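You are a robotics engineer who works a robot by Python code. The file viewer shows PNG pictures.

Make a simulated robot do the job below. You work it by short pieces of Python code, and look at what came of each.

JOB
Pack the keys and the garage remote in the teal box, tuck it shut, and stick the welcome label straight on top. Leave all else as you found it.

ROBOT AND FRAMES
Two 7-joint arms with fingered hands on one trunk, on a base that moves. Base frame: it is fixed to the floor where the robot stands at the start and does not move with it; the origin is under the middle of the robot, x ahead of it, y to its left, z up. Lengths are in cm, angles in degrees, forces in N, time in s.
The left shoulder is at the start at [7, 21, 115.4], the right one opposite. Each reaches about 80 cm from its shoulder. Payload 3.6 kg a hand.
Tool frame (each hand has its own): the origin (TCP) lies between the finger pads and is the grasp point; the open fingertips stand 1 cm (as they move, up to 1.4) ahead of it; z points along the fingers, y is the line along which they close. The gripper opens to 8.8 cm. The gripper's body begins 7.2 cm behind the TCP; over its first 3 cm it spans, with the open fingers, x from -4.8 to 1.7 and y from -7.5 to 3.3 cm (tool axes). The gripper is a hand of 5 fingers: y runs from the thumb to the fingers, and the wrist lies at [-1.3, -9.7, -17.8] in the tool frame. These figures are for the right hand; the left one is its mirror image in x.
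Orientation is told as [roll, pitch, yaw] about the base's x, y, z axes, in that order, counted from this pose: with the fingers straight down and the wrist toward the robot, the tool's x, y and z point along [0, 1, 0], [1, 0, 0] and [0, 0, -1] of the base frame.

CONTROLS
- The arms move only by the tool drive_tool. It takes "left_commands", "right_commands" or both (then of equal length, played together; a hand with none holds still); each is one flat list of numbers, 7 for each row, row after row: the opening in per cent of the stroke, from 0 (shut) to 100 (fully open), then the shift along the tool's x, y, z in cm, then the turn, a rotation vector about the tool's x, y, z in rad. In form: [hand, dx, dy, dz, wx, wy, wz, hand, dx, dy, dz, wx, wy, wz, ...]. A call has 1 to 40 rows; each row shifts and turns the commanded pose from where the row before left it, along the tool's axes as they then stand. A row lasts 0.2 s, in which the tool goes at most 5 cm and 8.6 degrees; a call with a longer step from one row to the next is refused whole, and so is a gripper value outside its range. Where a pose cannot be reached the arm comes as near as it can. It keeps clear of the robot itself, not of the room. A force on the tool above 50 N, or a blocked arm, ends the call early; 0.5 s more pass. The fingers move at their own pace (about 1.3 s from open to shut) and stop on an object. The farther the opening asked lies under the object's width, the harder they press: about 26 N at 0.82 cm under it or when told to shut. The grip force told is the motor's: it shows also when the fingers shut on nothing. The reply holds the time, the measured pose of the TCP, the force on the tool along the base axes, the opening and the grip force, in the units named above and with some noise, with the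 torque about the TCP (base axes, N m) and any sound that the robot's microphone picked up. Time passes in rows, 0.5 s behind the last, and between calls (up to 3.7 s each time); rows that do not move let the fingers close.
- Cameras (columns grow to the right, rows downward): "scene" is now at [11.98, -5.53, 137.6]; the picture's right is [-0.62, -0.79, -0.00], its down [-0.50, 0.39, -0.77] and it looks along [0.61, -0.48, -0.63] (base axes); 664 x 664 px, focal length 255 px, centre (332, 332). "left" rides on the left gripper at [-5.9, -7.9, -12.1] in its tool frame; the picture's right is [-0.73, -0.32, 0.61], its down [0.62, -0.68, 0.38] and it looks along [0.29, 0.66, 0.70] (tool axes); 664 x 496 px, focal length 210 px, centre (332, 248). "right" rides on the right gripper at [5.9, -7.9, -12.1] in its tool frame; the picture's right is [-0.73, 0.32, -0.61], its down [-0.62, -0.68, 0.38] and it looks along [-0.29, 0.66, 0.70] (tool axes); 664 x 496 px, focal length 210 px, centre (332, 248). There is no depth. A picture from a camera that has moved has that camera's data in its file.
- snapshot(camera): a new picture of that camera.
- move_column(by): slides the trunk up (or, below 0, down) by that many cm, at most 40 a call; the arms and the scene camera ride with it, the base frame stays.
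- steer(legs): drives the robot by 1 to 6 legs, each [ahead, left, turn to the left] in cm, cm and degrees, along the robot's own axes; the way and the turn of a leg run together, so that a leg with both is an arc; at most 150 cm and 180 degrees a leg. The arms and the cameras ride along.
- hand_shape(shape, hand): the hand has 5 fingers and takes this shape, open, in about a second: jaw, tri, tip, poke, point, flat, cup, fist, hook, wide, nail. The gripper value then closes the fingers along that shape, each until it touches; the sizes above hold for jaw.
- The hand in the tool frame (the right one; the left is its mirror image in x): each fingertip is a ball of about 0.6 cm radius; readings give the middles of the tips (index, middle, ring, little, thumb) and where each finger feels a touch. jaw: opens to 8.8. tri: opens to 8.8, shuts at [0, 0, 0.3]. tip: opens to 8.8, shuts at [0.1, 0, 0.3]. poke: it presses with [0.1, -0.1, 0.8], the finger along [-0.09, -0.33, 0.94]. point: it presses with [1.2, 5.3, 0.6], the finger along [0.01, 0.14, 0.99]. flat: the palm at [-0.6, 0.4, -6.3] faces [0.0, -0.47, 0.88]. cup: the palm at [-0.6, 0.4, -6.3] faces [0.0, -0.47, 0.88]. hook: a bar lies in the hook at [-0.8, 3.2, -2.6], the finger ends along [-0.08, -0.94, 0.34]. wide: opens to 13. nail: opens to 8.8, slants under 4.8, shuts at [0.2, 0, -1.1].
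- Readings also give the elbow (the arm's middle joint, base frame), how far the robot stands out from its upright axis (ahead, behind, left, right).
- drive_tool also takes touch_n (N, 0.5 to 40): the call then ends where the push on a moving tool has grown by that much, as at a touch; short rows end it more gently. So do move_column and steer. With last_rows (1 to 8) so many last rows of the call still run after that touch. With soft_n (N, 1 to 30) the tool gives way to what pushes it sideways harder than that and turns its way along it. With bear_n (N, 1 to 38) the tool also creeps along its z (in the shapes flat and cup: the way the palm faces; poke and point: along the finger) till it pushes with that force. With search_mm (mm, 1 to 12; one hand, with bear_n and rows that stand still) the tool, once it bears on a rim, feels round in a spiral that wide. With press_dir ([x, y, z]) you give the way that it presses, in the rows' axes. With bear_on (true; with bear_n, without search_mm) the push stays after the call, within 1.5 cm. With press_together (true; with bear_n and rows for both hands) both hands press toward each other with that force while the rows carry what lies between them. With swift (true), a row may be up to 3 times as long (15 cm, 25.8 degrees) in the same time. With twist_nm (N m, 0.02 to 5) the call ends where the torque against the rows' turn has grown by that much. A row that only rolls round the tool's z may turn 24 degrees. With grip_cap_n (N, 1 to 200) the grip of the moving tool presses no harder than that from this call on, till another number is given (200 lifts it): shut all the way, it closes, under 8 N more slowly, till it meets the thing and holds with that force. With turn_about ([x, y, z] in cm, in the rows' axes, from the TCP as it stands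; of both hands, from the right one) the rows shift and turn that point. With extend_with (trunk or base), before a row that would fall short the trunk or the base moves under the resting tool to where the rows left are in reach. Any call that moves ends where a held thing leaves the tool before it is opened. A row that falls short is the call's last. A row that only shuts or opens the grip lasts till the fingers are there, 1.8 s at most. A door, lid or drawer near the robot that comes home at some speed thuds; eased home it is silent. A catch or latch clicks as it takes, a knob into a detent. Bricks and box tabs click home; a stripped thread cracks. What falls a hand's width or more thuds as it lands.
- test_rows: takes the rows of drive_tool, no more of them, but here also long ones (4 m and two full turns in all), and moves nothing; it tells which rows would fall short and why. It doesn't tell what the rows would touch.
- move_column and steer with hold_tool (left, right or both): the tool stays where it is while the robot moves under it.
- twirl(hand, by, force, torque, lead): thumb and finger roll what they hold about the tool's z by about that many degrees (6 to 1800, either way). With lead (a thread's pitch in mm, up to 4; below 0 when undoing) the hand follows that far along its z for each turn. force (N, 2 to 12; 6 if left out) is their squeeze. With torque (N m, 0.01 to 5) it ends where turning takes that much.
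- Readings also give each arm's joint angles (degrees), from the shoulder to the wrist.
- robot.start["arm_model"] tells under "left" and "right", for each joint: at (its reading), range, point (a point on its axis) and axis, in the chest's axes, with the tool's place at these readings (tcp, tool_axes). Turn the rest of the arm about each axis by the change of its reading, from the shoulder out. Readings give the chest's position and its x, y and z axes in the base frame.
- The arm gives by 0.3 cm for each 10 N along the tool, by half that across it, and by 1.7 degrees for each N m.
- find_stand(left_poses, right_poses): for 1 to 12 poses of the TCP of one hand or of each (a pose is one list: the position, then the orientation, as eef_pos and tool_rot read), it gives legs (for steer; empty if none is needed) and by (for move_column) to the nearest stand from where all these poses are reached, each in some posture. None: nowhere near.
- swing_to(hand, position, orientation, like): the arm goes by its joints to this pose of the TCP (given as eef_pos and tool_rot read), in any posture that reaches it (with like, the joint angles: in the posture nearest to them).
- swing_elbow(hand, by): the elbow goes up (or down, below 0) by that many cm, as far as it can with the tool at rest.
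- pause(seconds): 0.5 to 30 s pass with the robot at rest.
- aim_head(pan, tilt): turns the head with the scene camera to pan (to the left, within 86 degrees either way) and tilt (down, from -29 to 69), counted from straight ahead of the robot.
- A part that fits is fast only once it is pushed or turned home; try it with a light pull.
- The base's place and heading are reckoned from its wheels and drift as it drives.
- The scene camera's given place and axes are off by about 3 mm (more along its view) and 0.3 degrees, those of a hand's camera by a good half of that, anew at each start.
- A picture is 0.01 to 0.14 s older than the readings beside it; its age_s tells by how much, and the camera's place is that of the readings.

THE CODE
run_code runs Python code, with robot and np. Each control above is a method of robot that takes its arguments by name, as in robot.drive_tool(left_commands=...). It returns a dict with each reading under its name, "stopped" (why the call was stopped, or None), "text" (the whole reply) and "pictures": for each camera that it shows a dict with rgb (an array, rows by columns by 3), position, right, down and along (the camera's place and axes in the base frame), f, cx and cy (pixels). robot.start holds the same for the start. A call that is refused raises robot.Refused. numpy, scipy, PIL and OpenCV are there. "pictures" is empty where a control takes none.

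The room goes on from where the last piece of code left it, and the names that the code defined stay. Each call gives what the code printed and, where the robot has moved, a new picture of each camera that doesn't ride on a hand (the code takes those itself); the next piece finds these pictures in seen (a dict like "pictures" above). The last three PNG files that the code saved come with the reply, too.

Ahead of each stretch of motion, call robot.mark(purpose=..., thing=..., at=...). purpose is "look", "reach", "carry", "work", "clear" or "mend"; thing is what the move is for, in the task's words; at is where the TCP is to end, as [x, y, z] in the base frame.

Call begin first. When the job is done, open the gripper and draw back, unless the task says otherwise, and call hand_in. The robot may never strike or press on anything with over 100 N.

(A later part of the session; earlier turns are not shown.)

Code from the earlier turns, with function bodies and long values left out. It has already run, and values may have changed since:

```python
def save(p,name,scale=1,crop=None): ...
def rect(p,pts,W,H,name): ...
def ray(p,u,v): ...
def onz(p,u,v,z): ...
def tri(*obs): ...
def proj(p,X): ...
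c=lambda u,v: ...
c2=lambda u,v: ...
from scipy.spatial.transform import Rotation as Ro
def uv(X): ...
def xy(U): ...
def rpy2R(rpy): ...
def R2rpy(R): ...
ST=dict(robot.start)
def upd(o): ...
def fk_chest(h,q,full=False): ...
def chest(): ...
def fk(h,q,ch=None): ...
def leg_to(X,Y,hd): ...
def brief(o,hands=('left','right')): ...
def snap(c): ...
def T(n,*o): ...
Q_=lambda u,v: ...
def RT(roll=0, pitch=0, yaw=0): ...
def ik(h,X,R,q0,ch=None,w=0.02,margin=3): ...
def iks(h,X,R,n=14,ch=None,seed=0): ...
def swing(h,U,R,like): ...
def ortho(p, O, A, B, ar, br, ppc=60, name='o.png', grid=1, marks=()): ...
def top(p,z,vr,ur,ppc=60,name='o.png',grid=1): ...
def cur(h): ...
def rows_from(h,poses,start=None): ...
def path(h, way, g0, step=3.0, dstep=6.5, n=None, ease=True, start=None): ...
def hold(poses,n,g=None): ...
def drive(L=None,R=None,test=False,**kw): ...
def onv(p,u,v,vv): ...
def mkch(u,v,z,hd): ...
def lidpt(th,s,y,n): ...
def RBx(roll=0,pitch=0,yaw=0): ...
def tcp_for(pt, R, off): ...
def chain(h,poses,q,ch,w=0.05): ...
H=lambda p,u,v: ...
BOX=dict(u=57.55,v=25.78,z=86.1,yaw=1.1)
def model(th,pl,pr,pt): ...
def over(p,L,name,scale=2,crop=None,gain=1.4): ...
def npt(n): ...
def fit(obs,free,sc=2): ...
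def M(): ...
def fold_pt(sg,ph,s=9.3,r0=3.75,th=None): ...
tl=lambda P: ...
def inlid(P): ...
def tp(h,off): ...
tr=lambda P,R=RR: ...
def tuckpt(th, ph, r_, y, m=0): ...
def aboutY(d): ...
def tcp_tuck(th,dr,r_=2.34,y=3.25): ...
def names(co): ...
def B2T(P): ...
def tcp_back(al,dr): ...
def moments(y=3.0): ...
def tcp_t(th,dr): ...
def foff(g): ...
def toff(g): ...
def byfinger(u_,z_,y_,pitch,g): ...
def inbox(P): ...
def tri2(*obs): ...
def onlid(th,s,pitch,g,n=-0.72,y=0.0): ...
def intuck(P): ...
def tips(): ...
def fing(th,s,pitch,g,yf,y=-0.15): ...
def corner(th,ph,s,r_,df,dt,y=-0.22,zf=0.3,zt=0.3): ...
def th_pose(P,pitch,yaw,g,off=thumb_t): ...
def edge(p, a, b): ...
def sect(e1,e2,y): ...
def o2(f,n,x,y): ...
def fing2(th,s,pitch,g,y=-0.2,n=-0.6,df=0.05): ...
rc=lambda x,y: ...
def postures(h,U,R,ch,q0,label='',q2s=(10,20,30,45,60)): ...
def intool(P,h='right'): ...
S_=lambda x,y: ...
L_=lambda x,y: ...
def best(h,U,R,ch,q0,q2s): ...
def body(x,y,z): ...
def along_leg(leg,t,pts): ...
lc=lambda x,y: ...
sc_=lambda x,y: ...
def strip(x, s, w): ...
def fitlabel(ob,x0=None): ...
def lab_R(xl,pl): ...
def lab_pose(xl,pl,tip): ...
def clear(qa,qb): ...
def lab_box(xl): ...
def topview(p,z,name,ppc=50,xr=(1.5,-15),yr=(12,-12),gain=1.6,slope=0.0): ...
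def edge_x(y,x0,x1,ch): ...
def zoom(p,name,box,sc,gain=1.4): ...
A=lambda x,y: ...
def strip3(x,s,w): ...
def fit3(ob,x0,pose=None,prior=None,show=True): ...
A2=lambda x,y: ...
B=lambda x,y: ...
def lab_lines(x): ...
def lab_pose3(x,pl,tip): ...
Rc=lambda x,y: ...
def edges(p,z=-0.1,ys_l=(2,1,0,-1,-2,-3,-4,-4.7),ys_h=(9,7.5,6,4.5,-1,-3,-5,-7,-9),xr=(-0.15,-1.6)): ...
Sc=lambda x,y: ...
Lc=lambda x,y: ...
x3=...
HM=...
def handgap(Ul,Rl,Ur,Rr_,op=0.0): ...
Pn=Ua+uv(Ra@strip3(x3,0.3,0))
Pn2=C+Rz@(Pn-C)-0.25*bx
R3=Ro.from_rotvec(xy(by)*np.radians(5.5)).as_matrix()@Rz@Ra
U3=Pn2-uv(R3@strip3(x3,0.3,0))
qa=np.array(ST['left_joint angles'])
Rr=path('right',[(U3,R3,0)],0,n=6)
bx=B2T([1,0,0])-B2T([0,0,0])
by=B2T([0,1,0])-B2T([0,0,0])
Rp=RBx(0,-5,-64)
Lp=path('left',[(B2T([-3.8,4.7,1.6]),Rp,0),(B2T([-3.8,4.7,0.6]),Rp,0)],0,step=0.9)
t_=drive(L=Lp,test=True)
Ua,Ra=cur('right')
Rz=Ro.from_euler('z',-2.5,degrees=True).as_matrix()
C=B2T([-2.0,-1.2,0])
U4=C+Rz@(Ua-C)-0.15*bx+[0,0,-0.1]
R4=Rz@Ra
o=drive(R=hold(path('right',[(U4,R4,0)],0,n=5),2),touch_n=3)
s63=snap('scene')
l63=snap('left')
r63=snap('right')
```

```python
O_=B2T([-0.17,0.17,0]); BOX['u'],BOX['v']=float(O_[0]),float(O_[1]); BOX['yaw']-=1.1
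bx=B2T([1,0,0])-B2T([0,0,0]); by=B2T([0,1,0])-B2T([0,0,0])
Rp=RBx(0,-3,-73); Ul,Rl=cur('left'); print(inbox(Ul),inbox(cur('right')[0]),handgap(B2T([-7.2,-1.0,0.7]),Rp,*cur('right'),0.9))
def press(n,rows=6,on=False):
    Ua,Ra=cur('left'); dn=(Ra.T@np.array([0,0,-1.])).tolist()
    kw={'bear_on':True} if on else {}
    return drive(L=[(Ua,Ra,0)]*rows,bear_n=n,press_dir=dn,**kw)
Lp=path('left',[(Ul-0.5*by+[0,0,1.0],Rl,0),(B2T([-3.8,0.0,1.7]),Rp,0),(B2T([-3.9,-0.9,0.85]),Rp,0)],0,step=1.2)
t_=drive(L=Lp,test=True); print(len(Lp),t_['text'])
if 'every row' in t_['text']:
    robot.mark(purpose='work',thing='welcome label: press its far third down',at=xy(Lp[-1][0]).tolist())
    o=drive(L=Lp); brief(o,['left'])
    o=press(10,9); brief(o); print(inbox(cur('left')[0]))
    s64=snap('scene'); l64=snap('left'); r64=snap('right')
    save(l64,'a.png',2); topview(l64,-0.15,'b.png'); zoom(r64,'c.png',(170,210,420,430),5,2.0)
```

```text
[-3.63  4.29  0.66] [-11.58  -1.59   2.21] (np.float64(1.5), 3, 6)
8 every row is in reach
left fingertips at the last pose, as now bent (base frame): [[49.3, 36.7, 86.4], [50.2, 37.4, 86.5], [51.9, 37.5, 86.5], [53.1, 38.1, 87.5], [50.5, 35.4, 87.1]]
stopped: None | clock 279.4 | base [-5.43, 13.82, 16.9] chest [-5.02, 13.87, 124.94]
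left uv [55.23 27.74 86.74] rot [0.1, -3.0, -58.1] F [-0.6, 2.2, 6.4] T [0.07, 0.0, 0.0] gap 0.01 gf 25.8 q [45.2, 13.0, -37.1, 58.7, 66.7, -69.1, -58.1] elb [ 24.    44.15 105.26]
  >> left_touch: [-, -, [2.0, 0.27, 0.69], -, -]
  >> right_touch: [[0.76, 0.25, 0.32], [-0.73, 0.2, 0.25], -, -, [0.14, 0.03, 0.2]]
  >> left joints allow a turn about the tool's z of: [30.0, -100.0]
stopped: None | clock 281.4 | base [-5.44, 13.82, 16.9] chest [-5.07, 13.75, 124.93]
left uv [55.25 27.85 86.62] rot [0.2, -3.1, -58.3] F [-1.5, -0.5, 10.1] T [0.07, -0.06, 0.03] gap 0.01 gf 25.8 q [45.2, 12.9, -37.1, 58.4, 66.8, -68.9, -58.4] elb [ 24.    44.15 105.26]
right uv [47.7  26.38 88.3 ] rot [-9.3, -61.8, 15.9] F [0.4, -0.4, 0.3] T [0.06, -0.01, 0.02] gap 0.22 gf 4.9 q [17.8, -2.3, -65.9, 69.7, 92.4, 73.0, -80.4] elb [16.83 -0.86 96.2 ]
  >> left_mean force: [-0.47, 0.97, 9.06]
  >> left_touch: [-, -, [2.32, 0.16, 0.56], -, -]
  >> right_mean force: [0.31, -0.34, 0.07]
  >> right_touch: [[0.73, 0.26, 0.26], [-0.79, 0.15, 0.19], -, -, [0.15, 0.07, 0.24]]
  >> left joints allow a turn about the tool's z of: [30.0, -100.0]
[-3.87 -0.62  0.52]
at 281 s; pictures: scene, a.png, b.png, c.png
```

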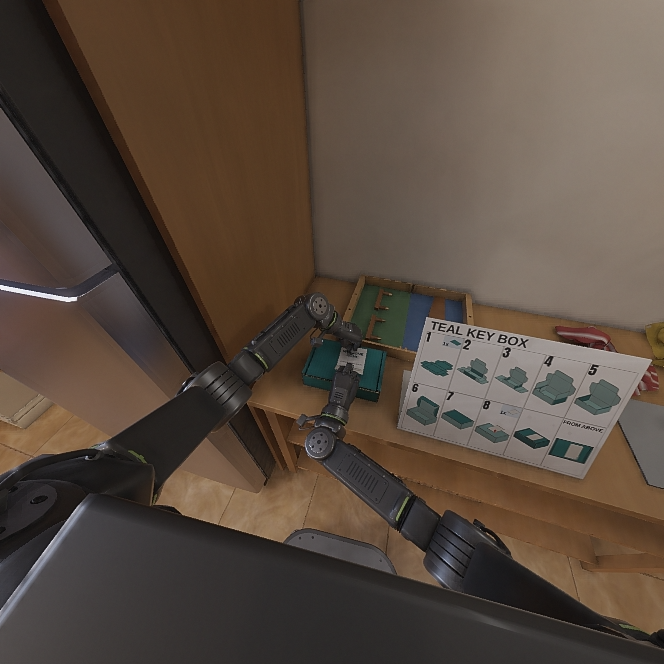

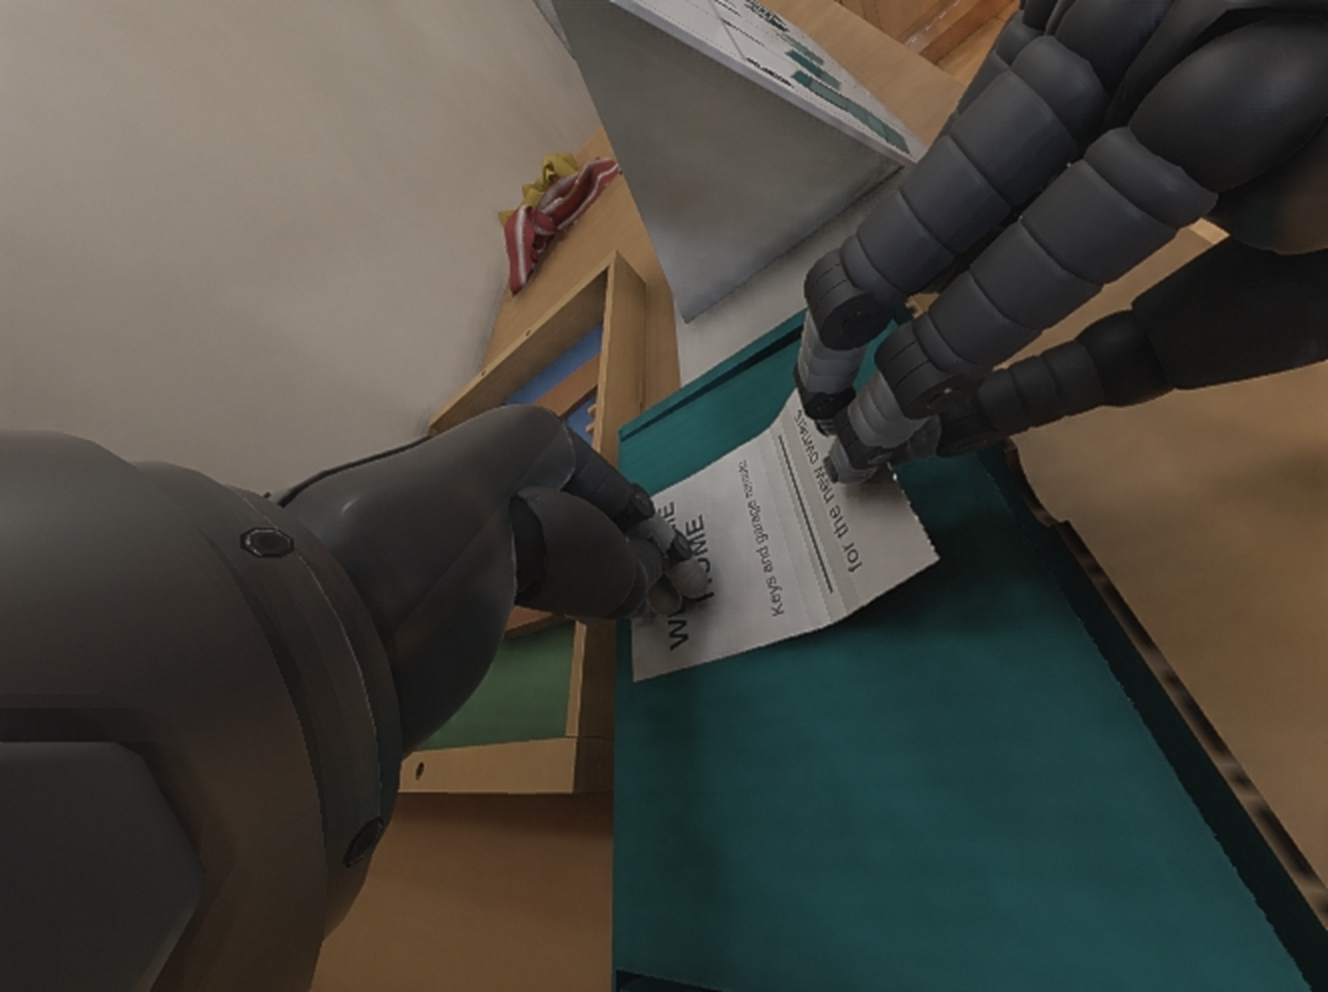

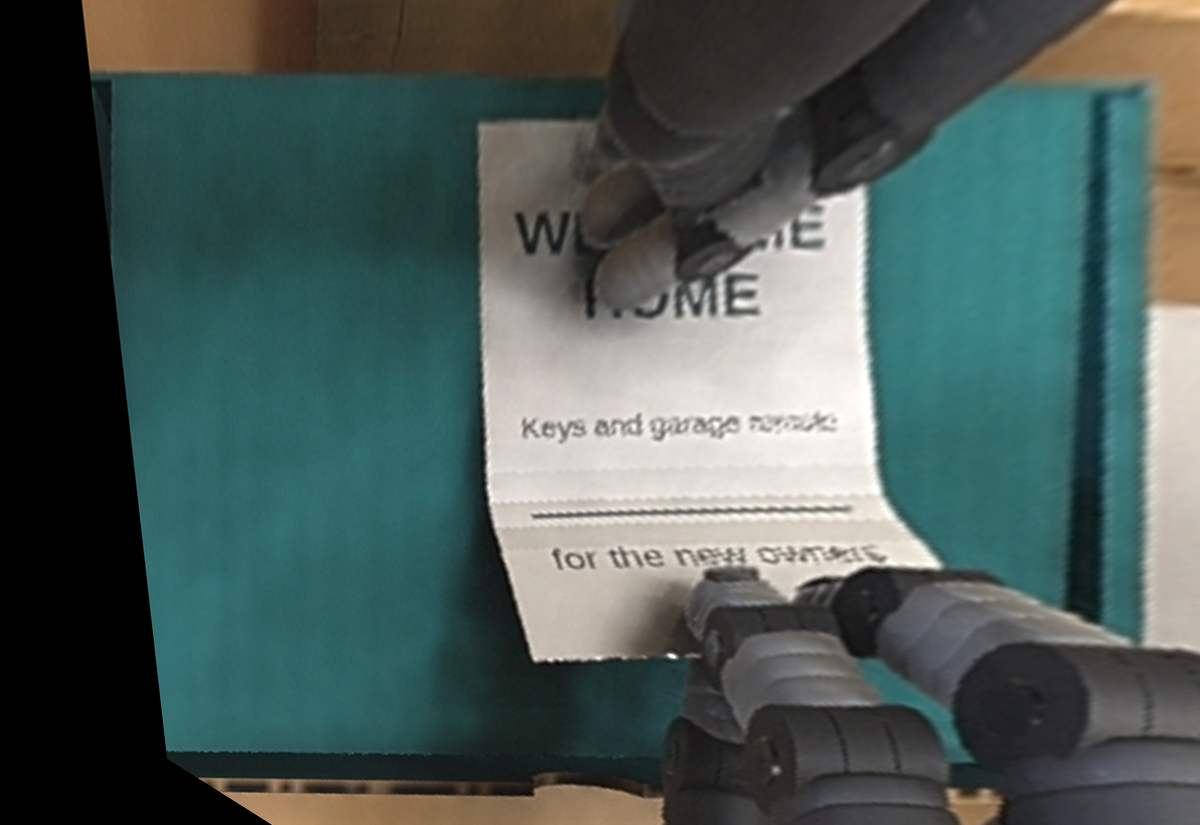

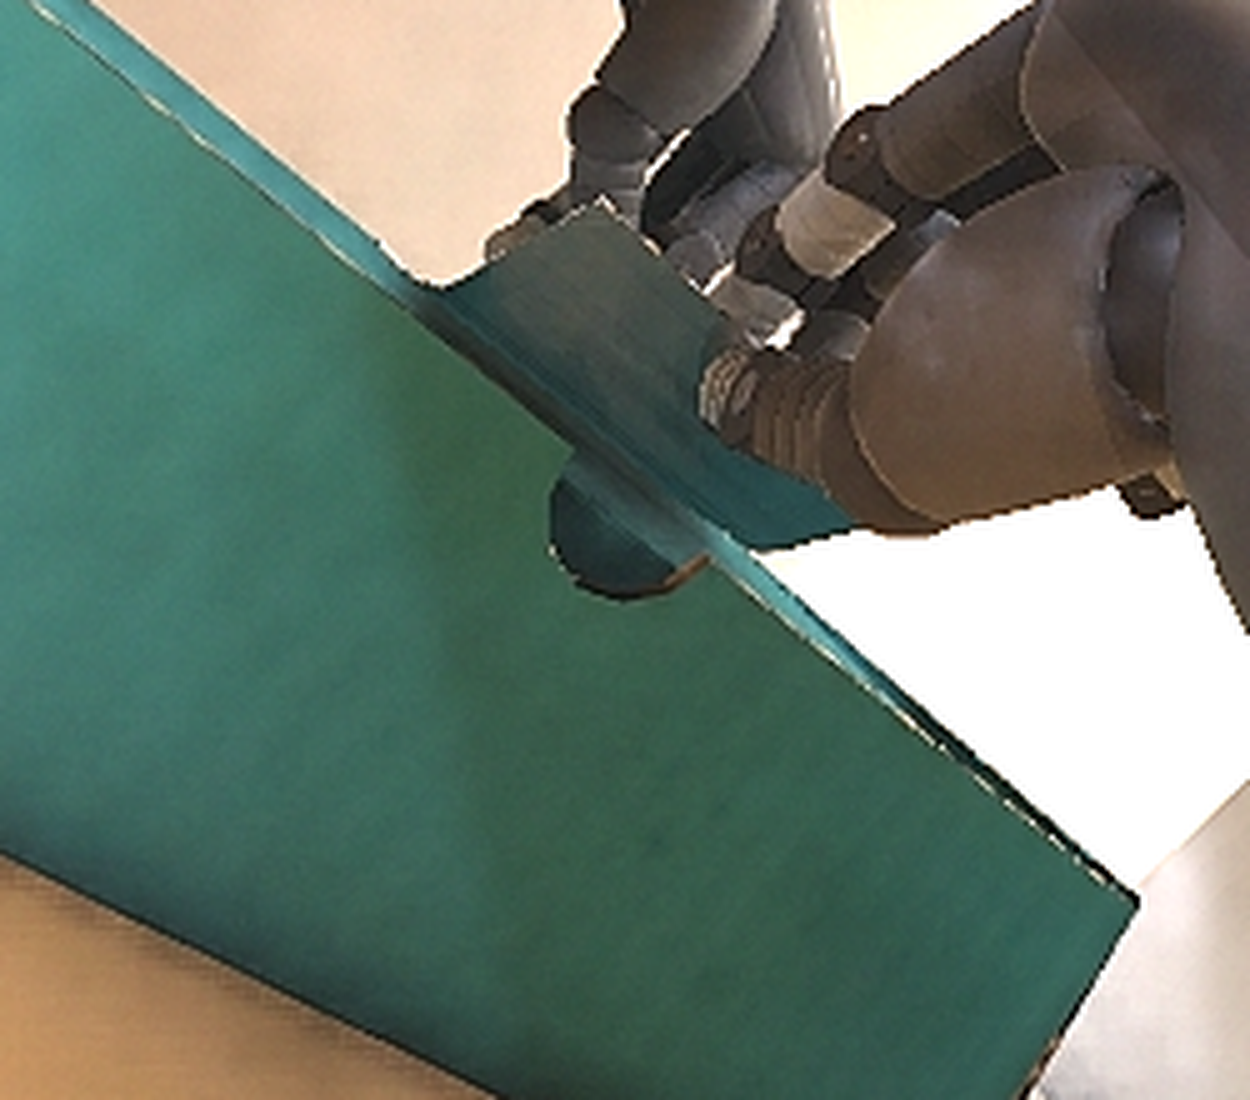

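```python
Ul,Rl=cur('left')
Lp=path('left',[(B2T([-4.3,-0.7,1.55]),Rp,0),(B2T([-6.5,-1.2,1.55]),Rp,0),(B2T([-7.0,-1.3,0.9]),Rp,0)],0,step=1.0)
t_=drive(L=Lp,test=True); print(len(Lp),t_['text'])
if 'every row' in t_['text']:
    robot.mark(purpose='work',thing='welcome label: press its middle down',at=xy(Lp[-1][0]).tolist())
    o=drive(L=Lp); brief(o,['left'])
    o=press(12,10,True); brief(o); print(inbox(cur('left')[0]),o['left_fingertips'])
    s65=snap('scene'); l65=snap('left'); r65=snap('right')
    save(l65,'a.png',2); topview(l65,-0.2,'b.png'); zoom(r65,'c.png',(170,210,420,430),5,2.0)
```

```text
7 every row is in reach
left fingertips at the last pose, as now bent (base frame): [[46.3, 35.5, 86.7], [47.4, 36.1, 86.7], [49.1, 36.2, 86.6], [50.2, 36.7, 87.6], [47.7, 34.1, 87.3]]
stopped: None | clock 283.7 | base [-5.43, 13.82, 16.9] chest [-4.76, 13.86, 124.9]
left uv [52.26 26.87 86.62] rot [-0.1, -3.0, -58.3] F [-1.2, -0.6, 1.1] T [0.01, 0.0, 0.03] gap 0.01 gf 25.8 q [39.5, 16.3, -37.6, 70.9, 64.7, -69.6, -51.5] elb [ 21.33  45.47 103.29]
  >> left_touch: [-, -, [2.59, 0.16, 0.66], -, -]
  >> right_touch: [[0.73, 0.2, 0.2], [-0.82, 0.14, 0.14], -, -, [0.28, 0.18, 0.22]]
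  >> left joints allow a turn about the tool's z of: [40.0, -90.0]
stopped: None | clock 285.9 | base [-5.43, 13.82, 16.9] chest [-5.02, 13.71, 124.84]
left uv [52.15 26.81 86.5 ] rot [-0.1, -2.8, -58.2] F [1.7, -0.2, 11.8] T [0.09, -0.07, -0.03] gap 0.01 gf 25.6 q [39.8, 16.0, -37.8, 70.2, 64.6, -69.5, -51.7] elb [ 21.28  45.3  103.37]
right uv [47.76 26.38 88.2 ] rot [-9.3, -61.8, 15.9] F [0.6, 1.4, -1.3] T [-0.01, -0.01, -0.03] gap 0.35 gf 4.0 q [17.8, -2.3, -65.9, 69.6, 92.4, 73.0, -80.4] elb [16.73  0.1  96.09]
  >> left_mean force: [0.14, -0.98, 10.07]
  >> left_still pressing with: 12
  >> left_touch: [-, -, [2.52, 0.01, 0.63], -, -]
  >> right_mean force: [0.85, 0.88, -1.36]
  >> right_touch: [[0.66, 0.06, 0.18], [-0.75, 0.13, 0.13], -, -, [0.15, 0.14, 0.35]]
  >> left joints allow a turn about the tool's z of: [40.0, -90.0]
[-7.06 -1.39  0.4 ] [[-0.37, -0.6, -0.05], [0.74, -0.59, -0.1], [2.27, 0.22, -0.06], [3.65, 0.39, -0.99], [0.05, 1.29, -0.57]]
at 286 s; pictures: scene, a.png, b.png, c.png
```

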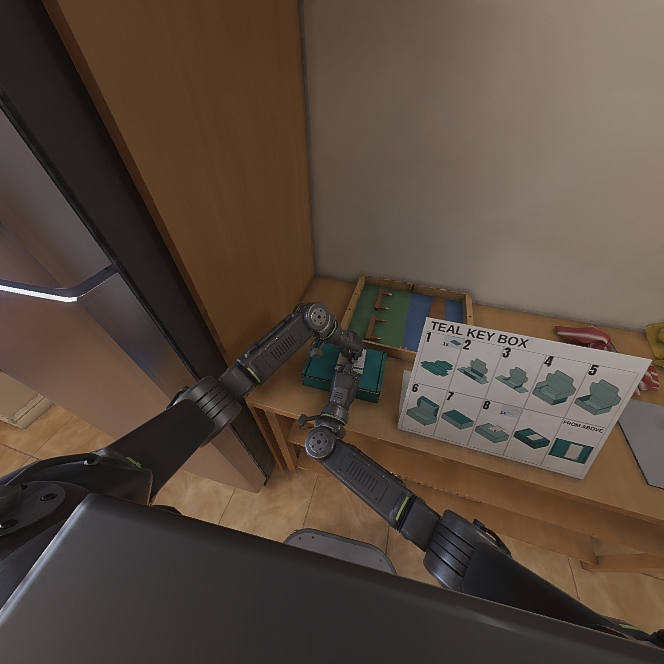

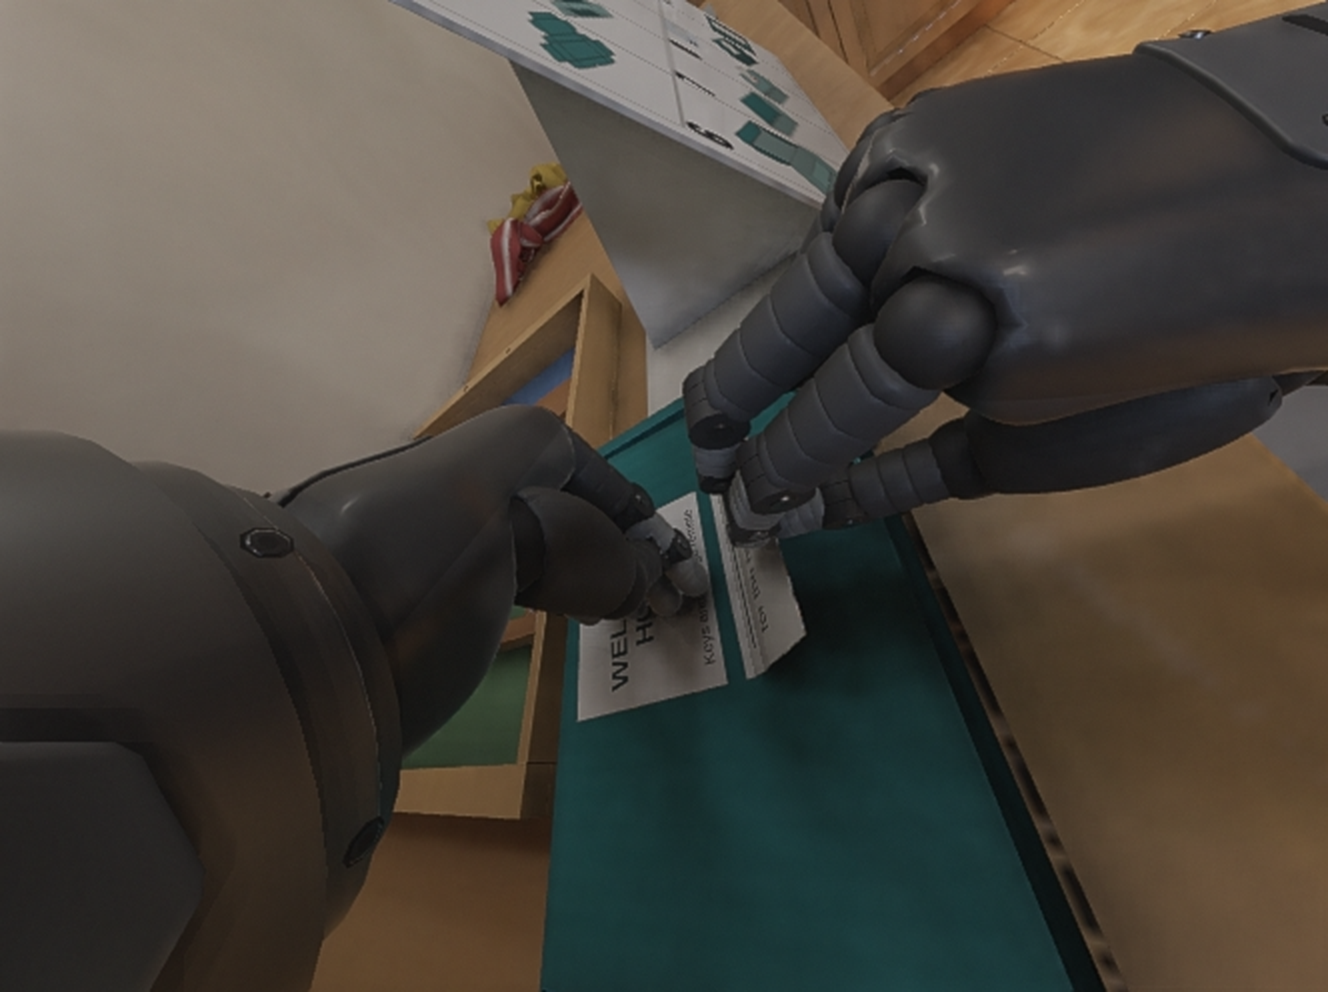

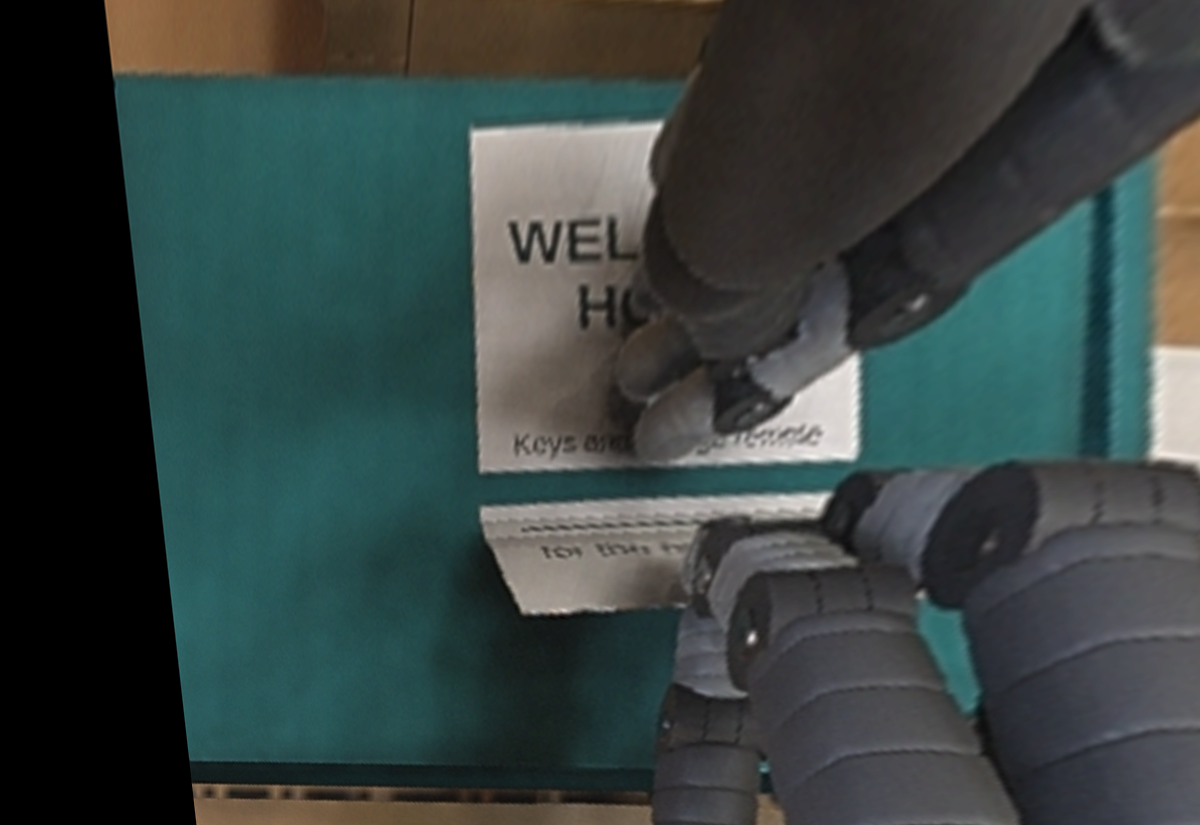

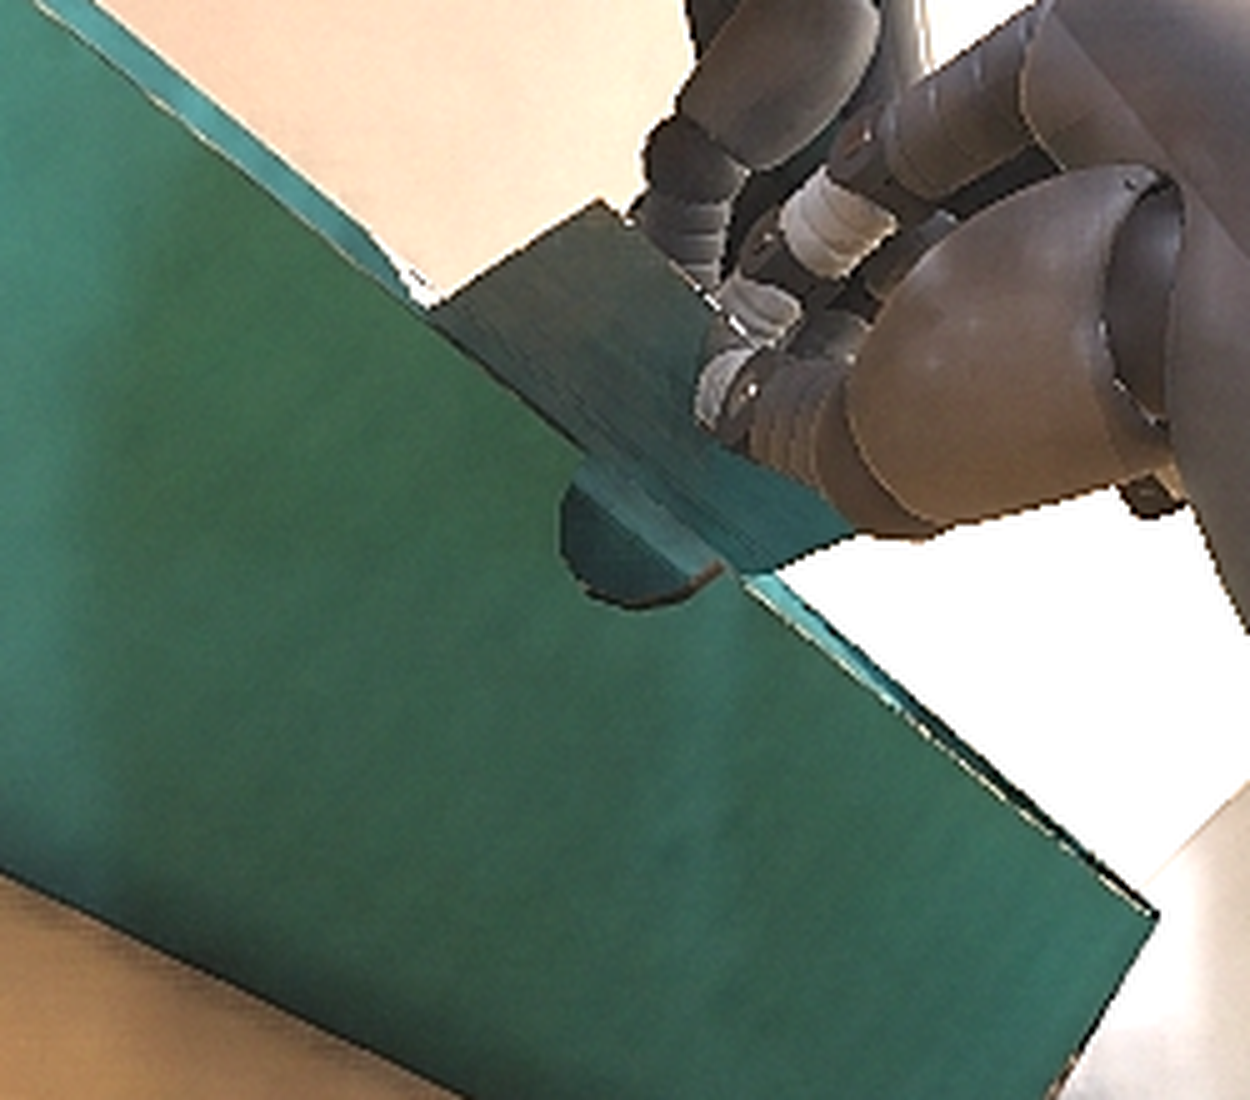

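```python
Ua,Ra=cur('right'); ty=uv(Ra[:,1])
robot.mark(purpose='clear',thing='welcome label: let go of its end',at=xy(Ua+0.45*ty).tolist())
o=drive(R=[(Ua+0.1*ty,Ra,8),(Ua+0.3*ty,Ra,16),(Ua+0.45*ty,Ra,22),(Ua+0.45*ty,Ra,22),(Ua+0.45*ty,Ra,22)]); brief(o); print(o['right_fingertips'])
s66=snap('scene'); l66=snap('left'); r66=snap('right')
zoom(l66,'a.png',(270,170,490,380),6,1.8); zoom(r66,'c.png',(170,210,420,430),5,2.0)
```

```text
stopped: None | clock 287.5 | base [-5.44, 13.82, 16.9] chest [-5.07, 13.71, 124.8]
left uv [52.13 26.82 86.5 ] rot [-0.1, -3.0, -58.3] F [2.9, -1.2, 11.5] T [0.1, -0.05, -0.01] gap 0.01 gf 26.4 q [39.8, 16.0, -37.7, 70.2, 64.6, -69.5, -51.7] elb [ 21.28  45.3  103.37]
right uv [47.69 26.42 88.69] rot [-9.2, -61.9, 15.7] F [-2.2, 1.0, 0.5] T [-0.01, 0.07, -0.01] gap 2.46 gf 0.1 q [18.8, -1.6, -67.2, 71.0, 94.4, 73.9, -81.5] elb [17.07 -0.49 96.13]
  >> left_mean force: [2.17, -0.99, 11.29]
  >> left_still pressing with: 12
  >> left_touch: [-, -, [2.48, -0.03, 0.68], -, -]
  >> right_mean force: [-1.11, 1.14, 0.41]
  >> right joints allow a turn about the tool's z of: [10.0, -90.0]
[[0.74, 1.54, 0.25], [-0.76, 1.68, 0.39], [-2.18, -0.55, -4.85], [-3.01, -0.68, -5.22], [0.02, -2.17, 0.16]]
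at 287 s; pictures: scene, a.png, c.png
```

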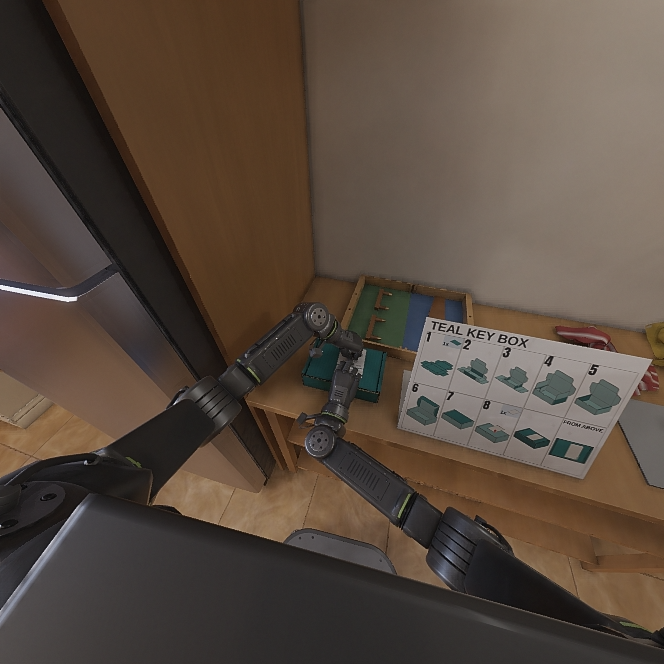

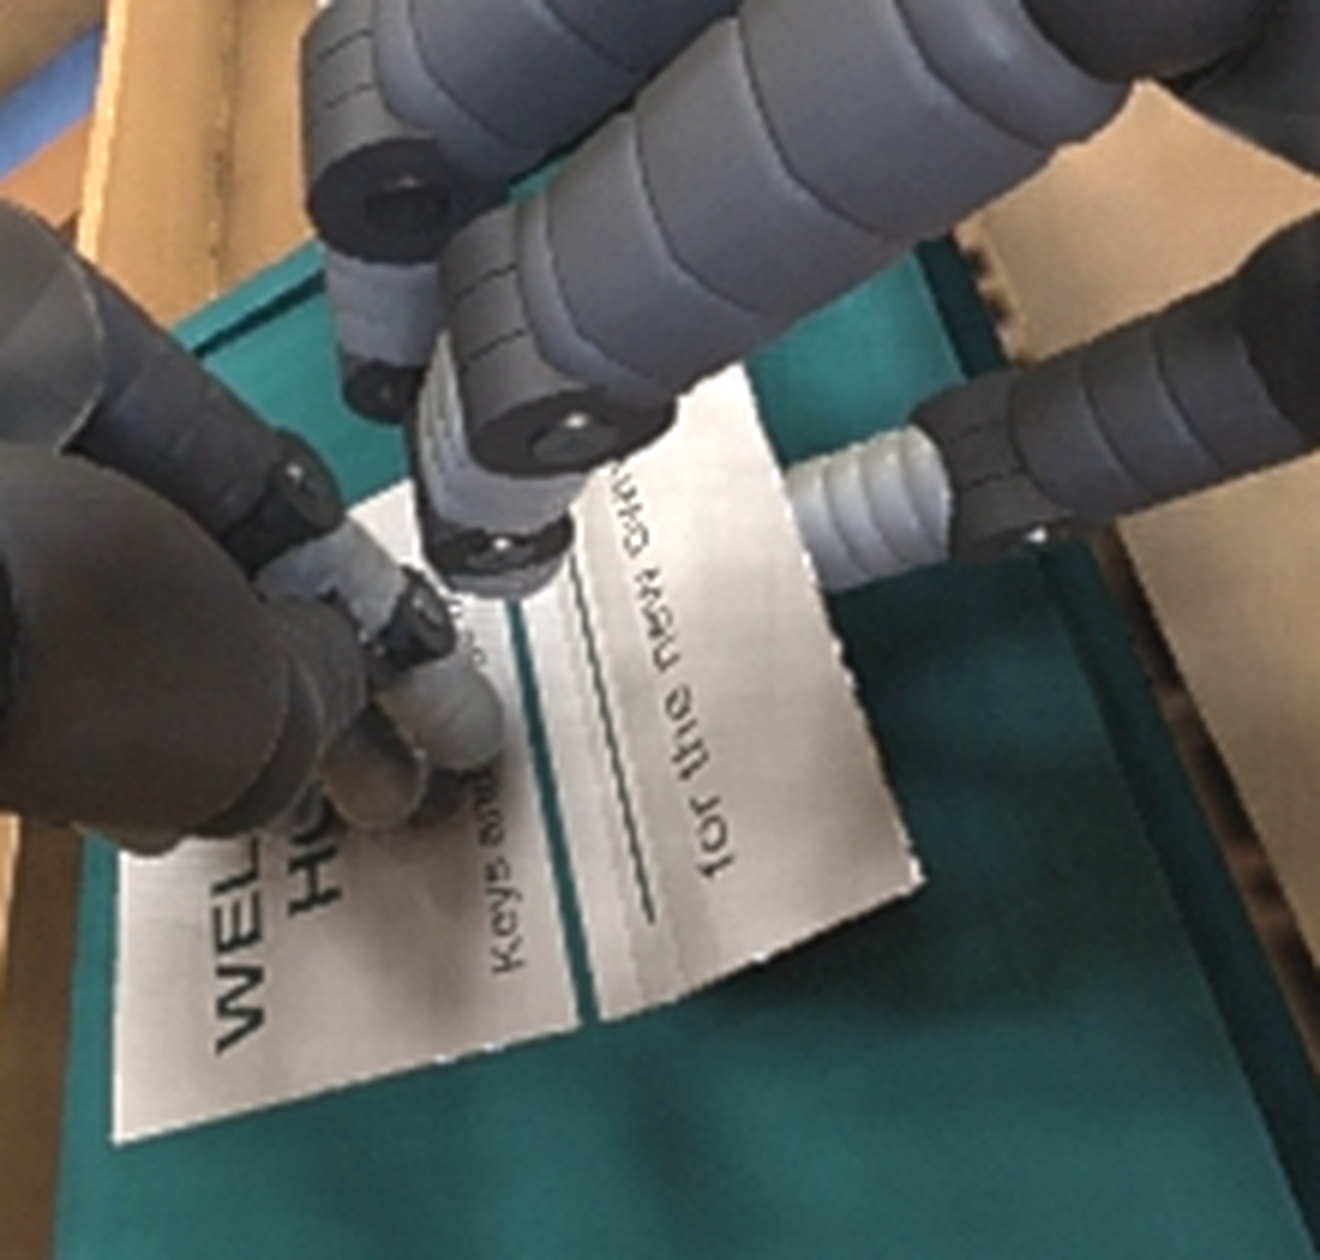

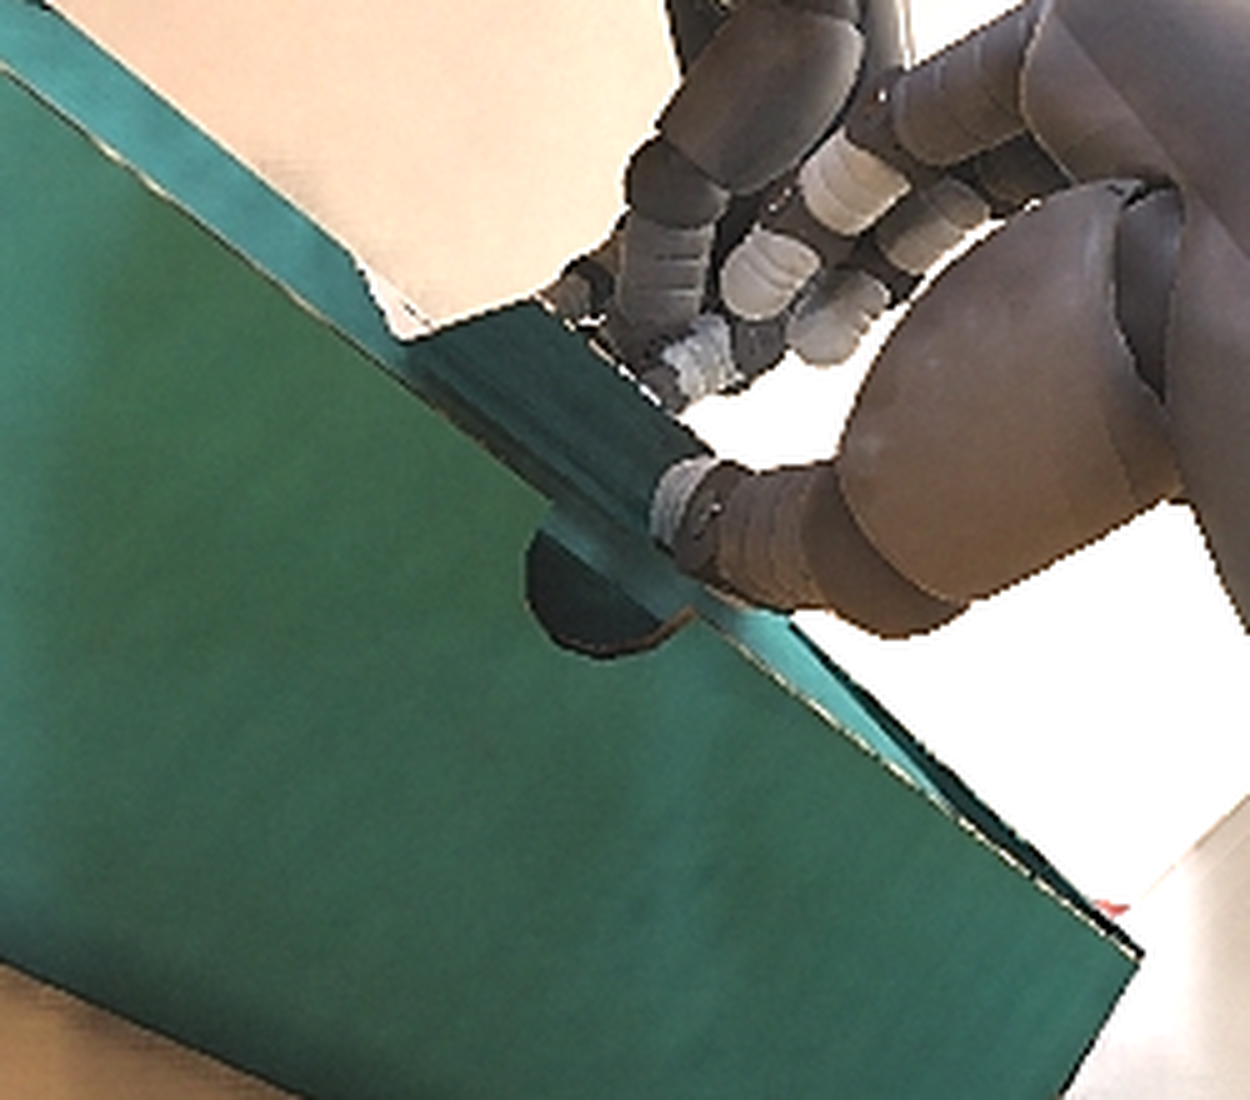

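```python
Ua,Ra=cur('right'); d_=-0.88*bx+np.array([0,0,0.47])
Rr=[(Ua+d_*0.15*k,Ra,22) for k in range(1,11)]
robot.mark(purpose='clear',thing='welcome label: free the thumb',at=xy(Rr[-1][0]).tolist())
o=drive(R=Rr,touch_n=5.5); brief(o); print(o['right_fingertips'],inbox(cur('right')[0]),inbox(Ua))
s67=snap('scene'); l67=snap('left'); r67=snap('right')
zoom(l67,'a.png',(270,170,490,380),6,1.8); zoom(r67,'c.png',(170,210,420,430),5,2.0)
```

```text
stopped: None | clock 289.9 | base [-5.43, 13.82, 16.9] chest [-5.04, 13.69, 124.85]
left uv [52.14 26.81 86.5 ] rot [-0.1, -2.8, -58.3] F [1.6, 0.3, 12.5] T [0.06, -0.09, 0.0] gap 0.01 gf 25.9 q [39.8, 16.0, -37.8, 70.1, 64.6, -69.5, -51.8] elb [ 21.15  45.53 103.55]
right uv [46.39 26.33 89.34] rot [-9.2, -61.9, 15.8] F [-0.5, 0.1, 0.1] T [0.0, 0.03, 0.01] gap 1.93 gf 0.0 q [15.3, -1.7, -64.6, 74.5, 91.1, 72.3, -83.9] elb [15.81 -0.57 95.57]
  >> left_still pressing with: 12
  >> left_touch: [-, -, [2.5, -0.03, 0.6], -, -]
  >> right joints allow a turn about the tool's z of: [10.0, -90.0]
[[0.8, 1.5, 0.32], [-0.76, 1.68, 0.39], [-2.05, -0.6, -4.62], [-3.01, -0.68, -5.22], [-0.03, -1.6, 0.35]] [-12.83  -1.37   3.24] [-11.53  -1.39   2.59]
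at 290 s; pictures: scene, a.png, c.png
```

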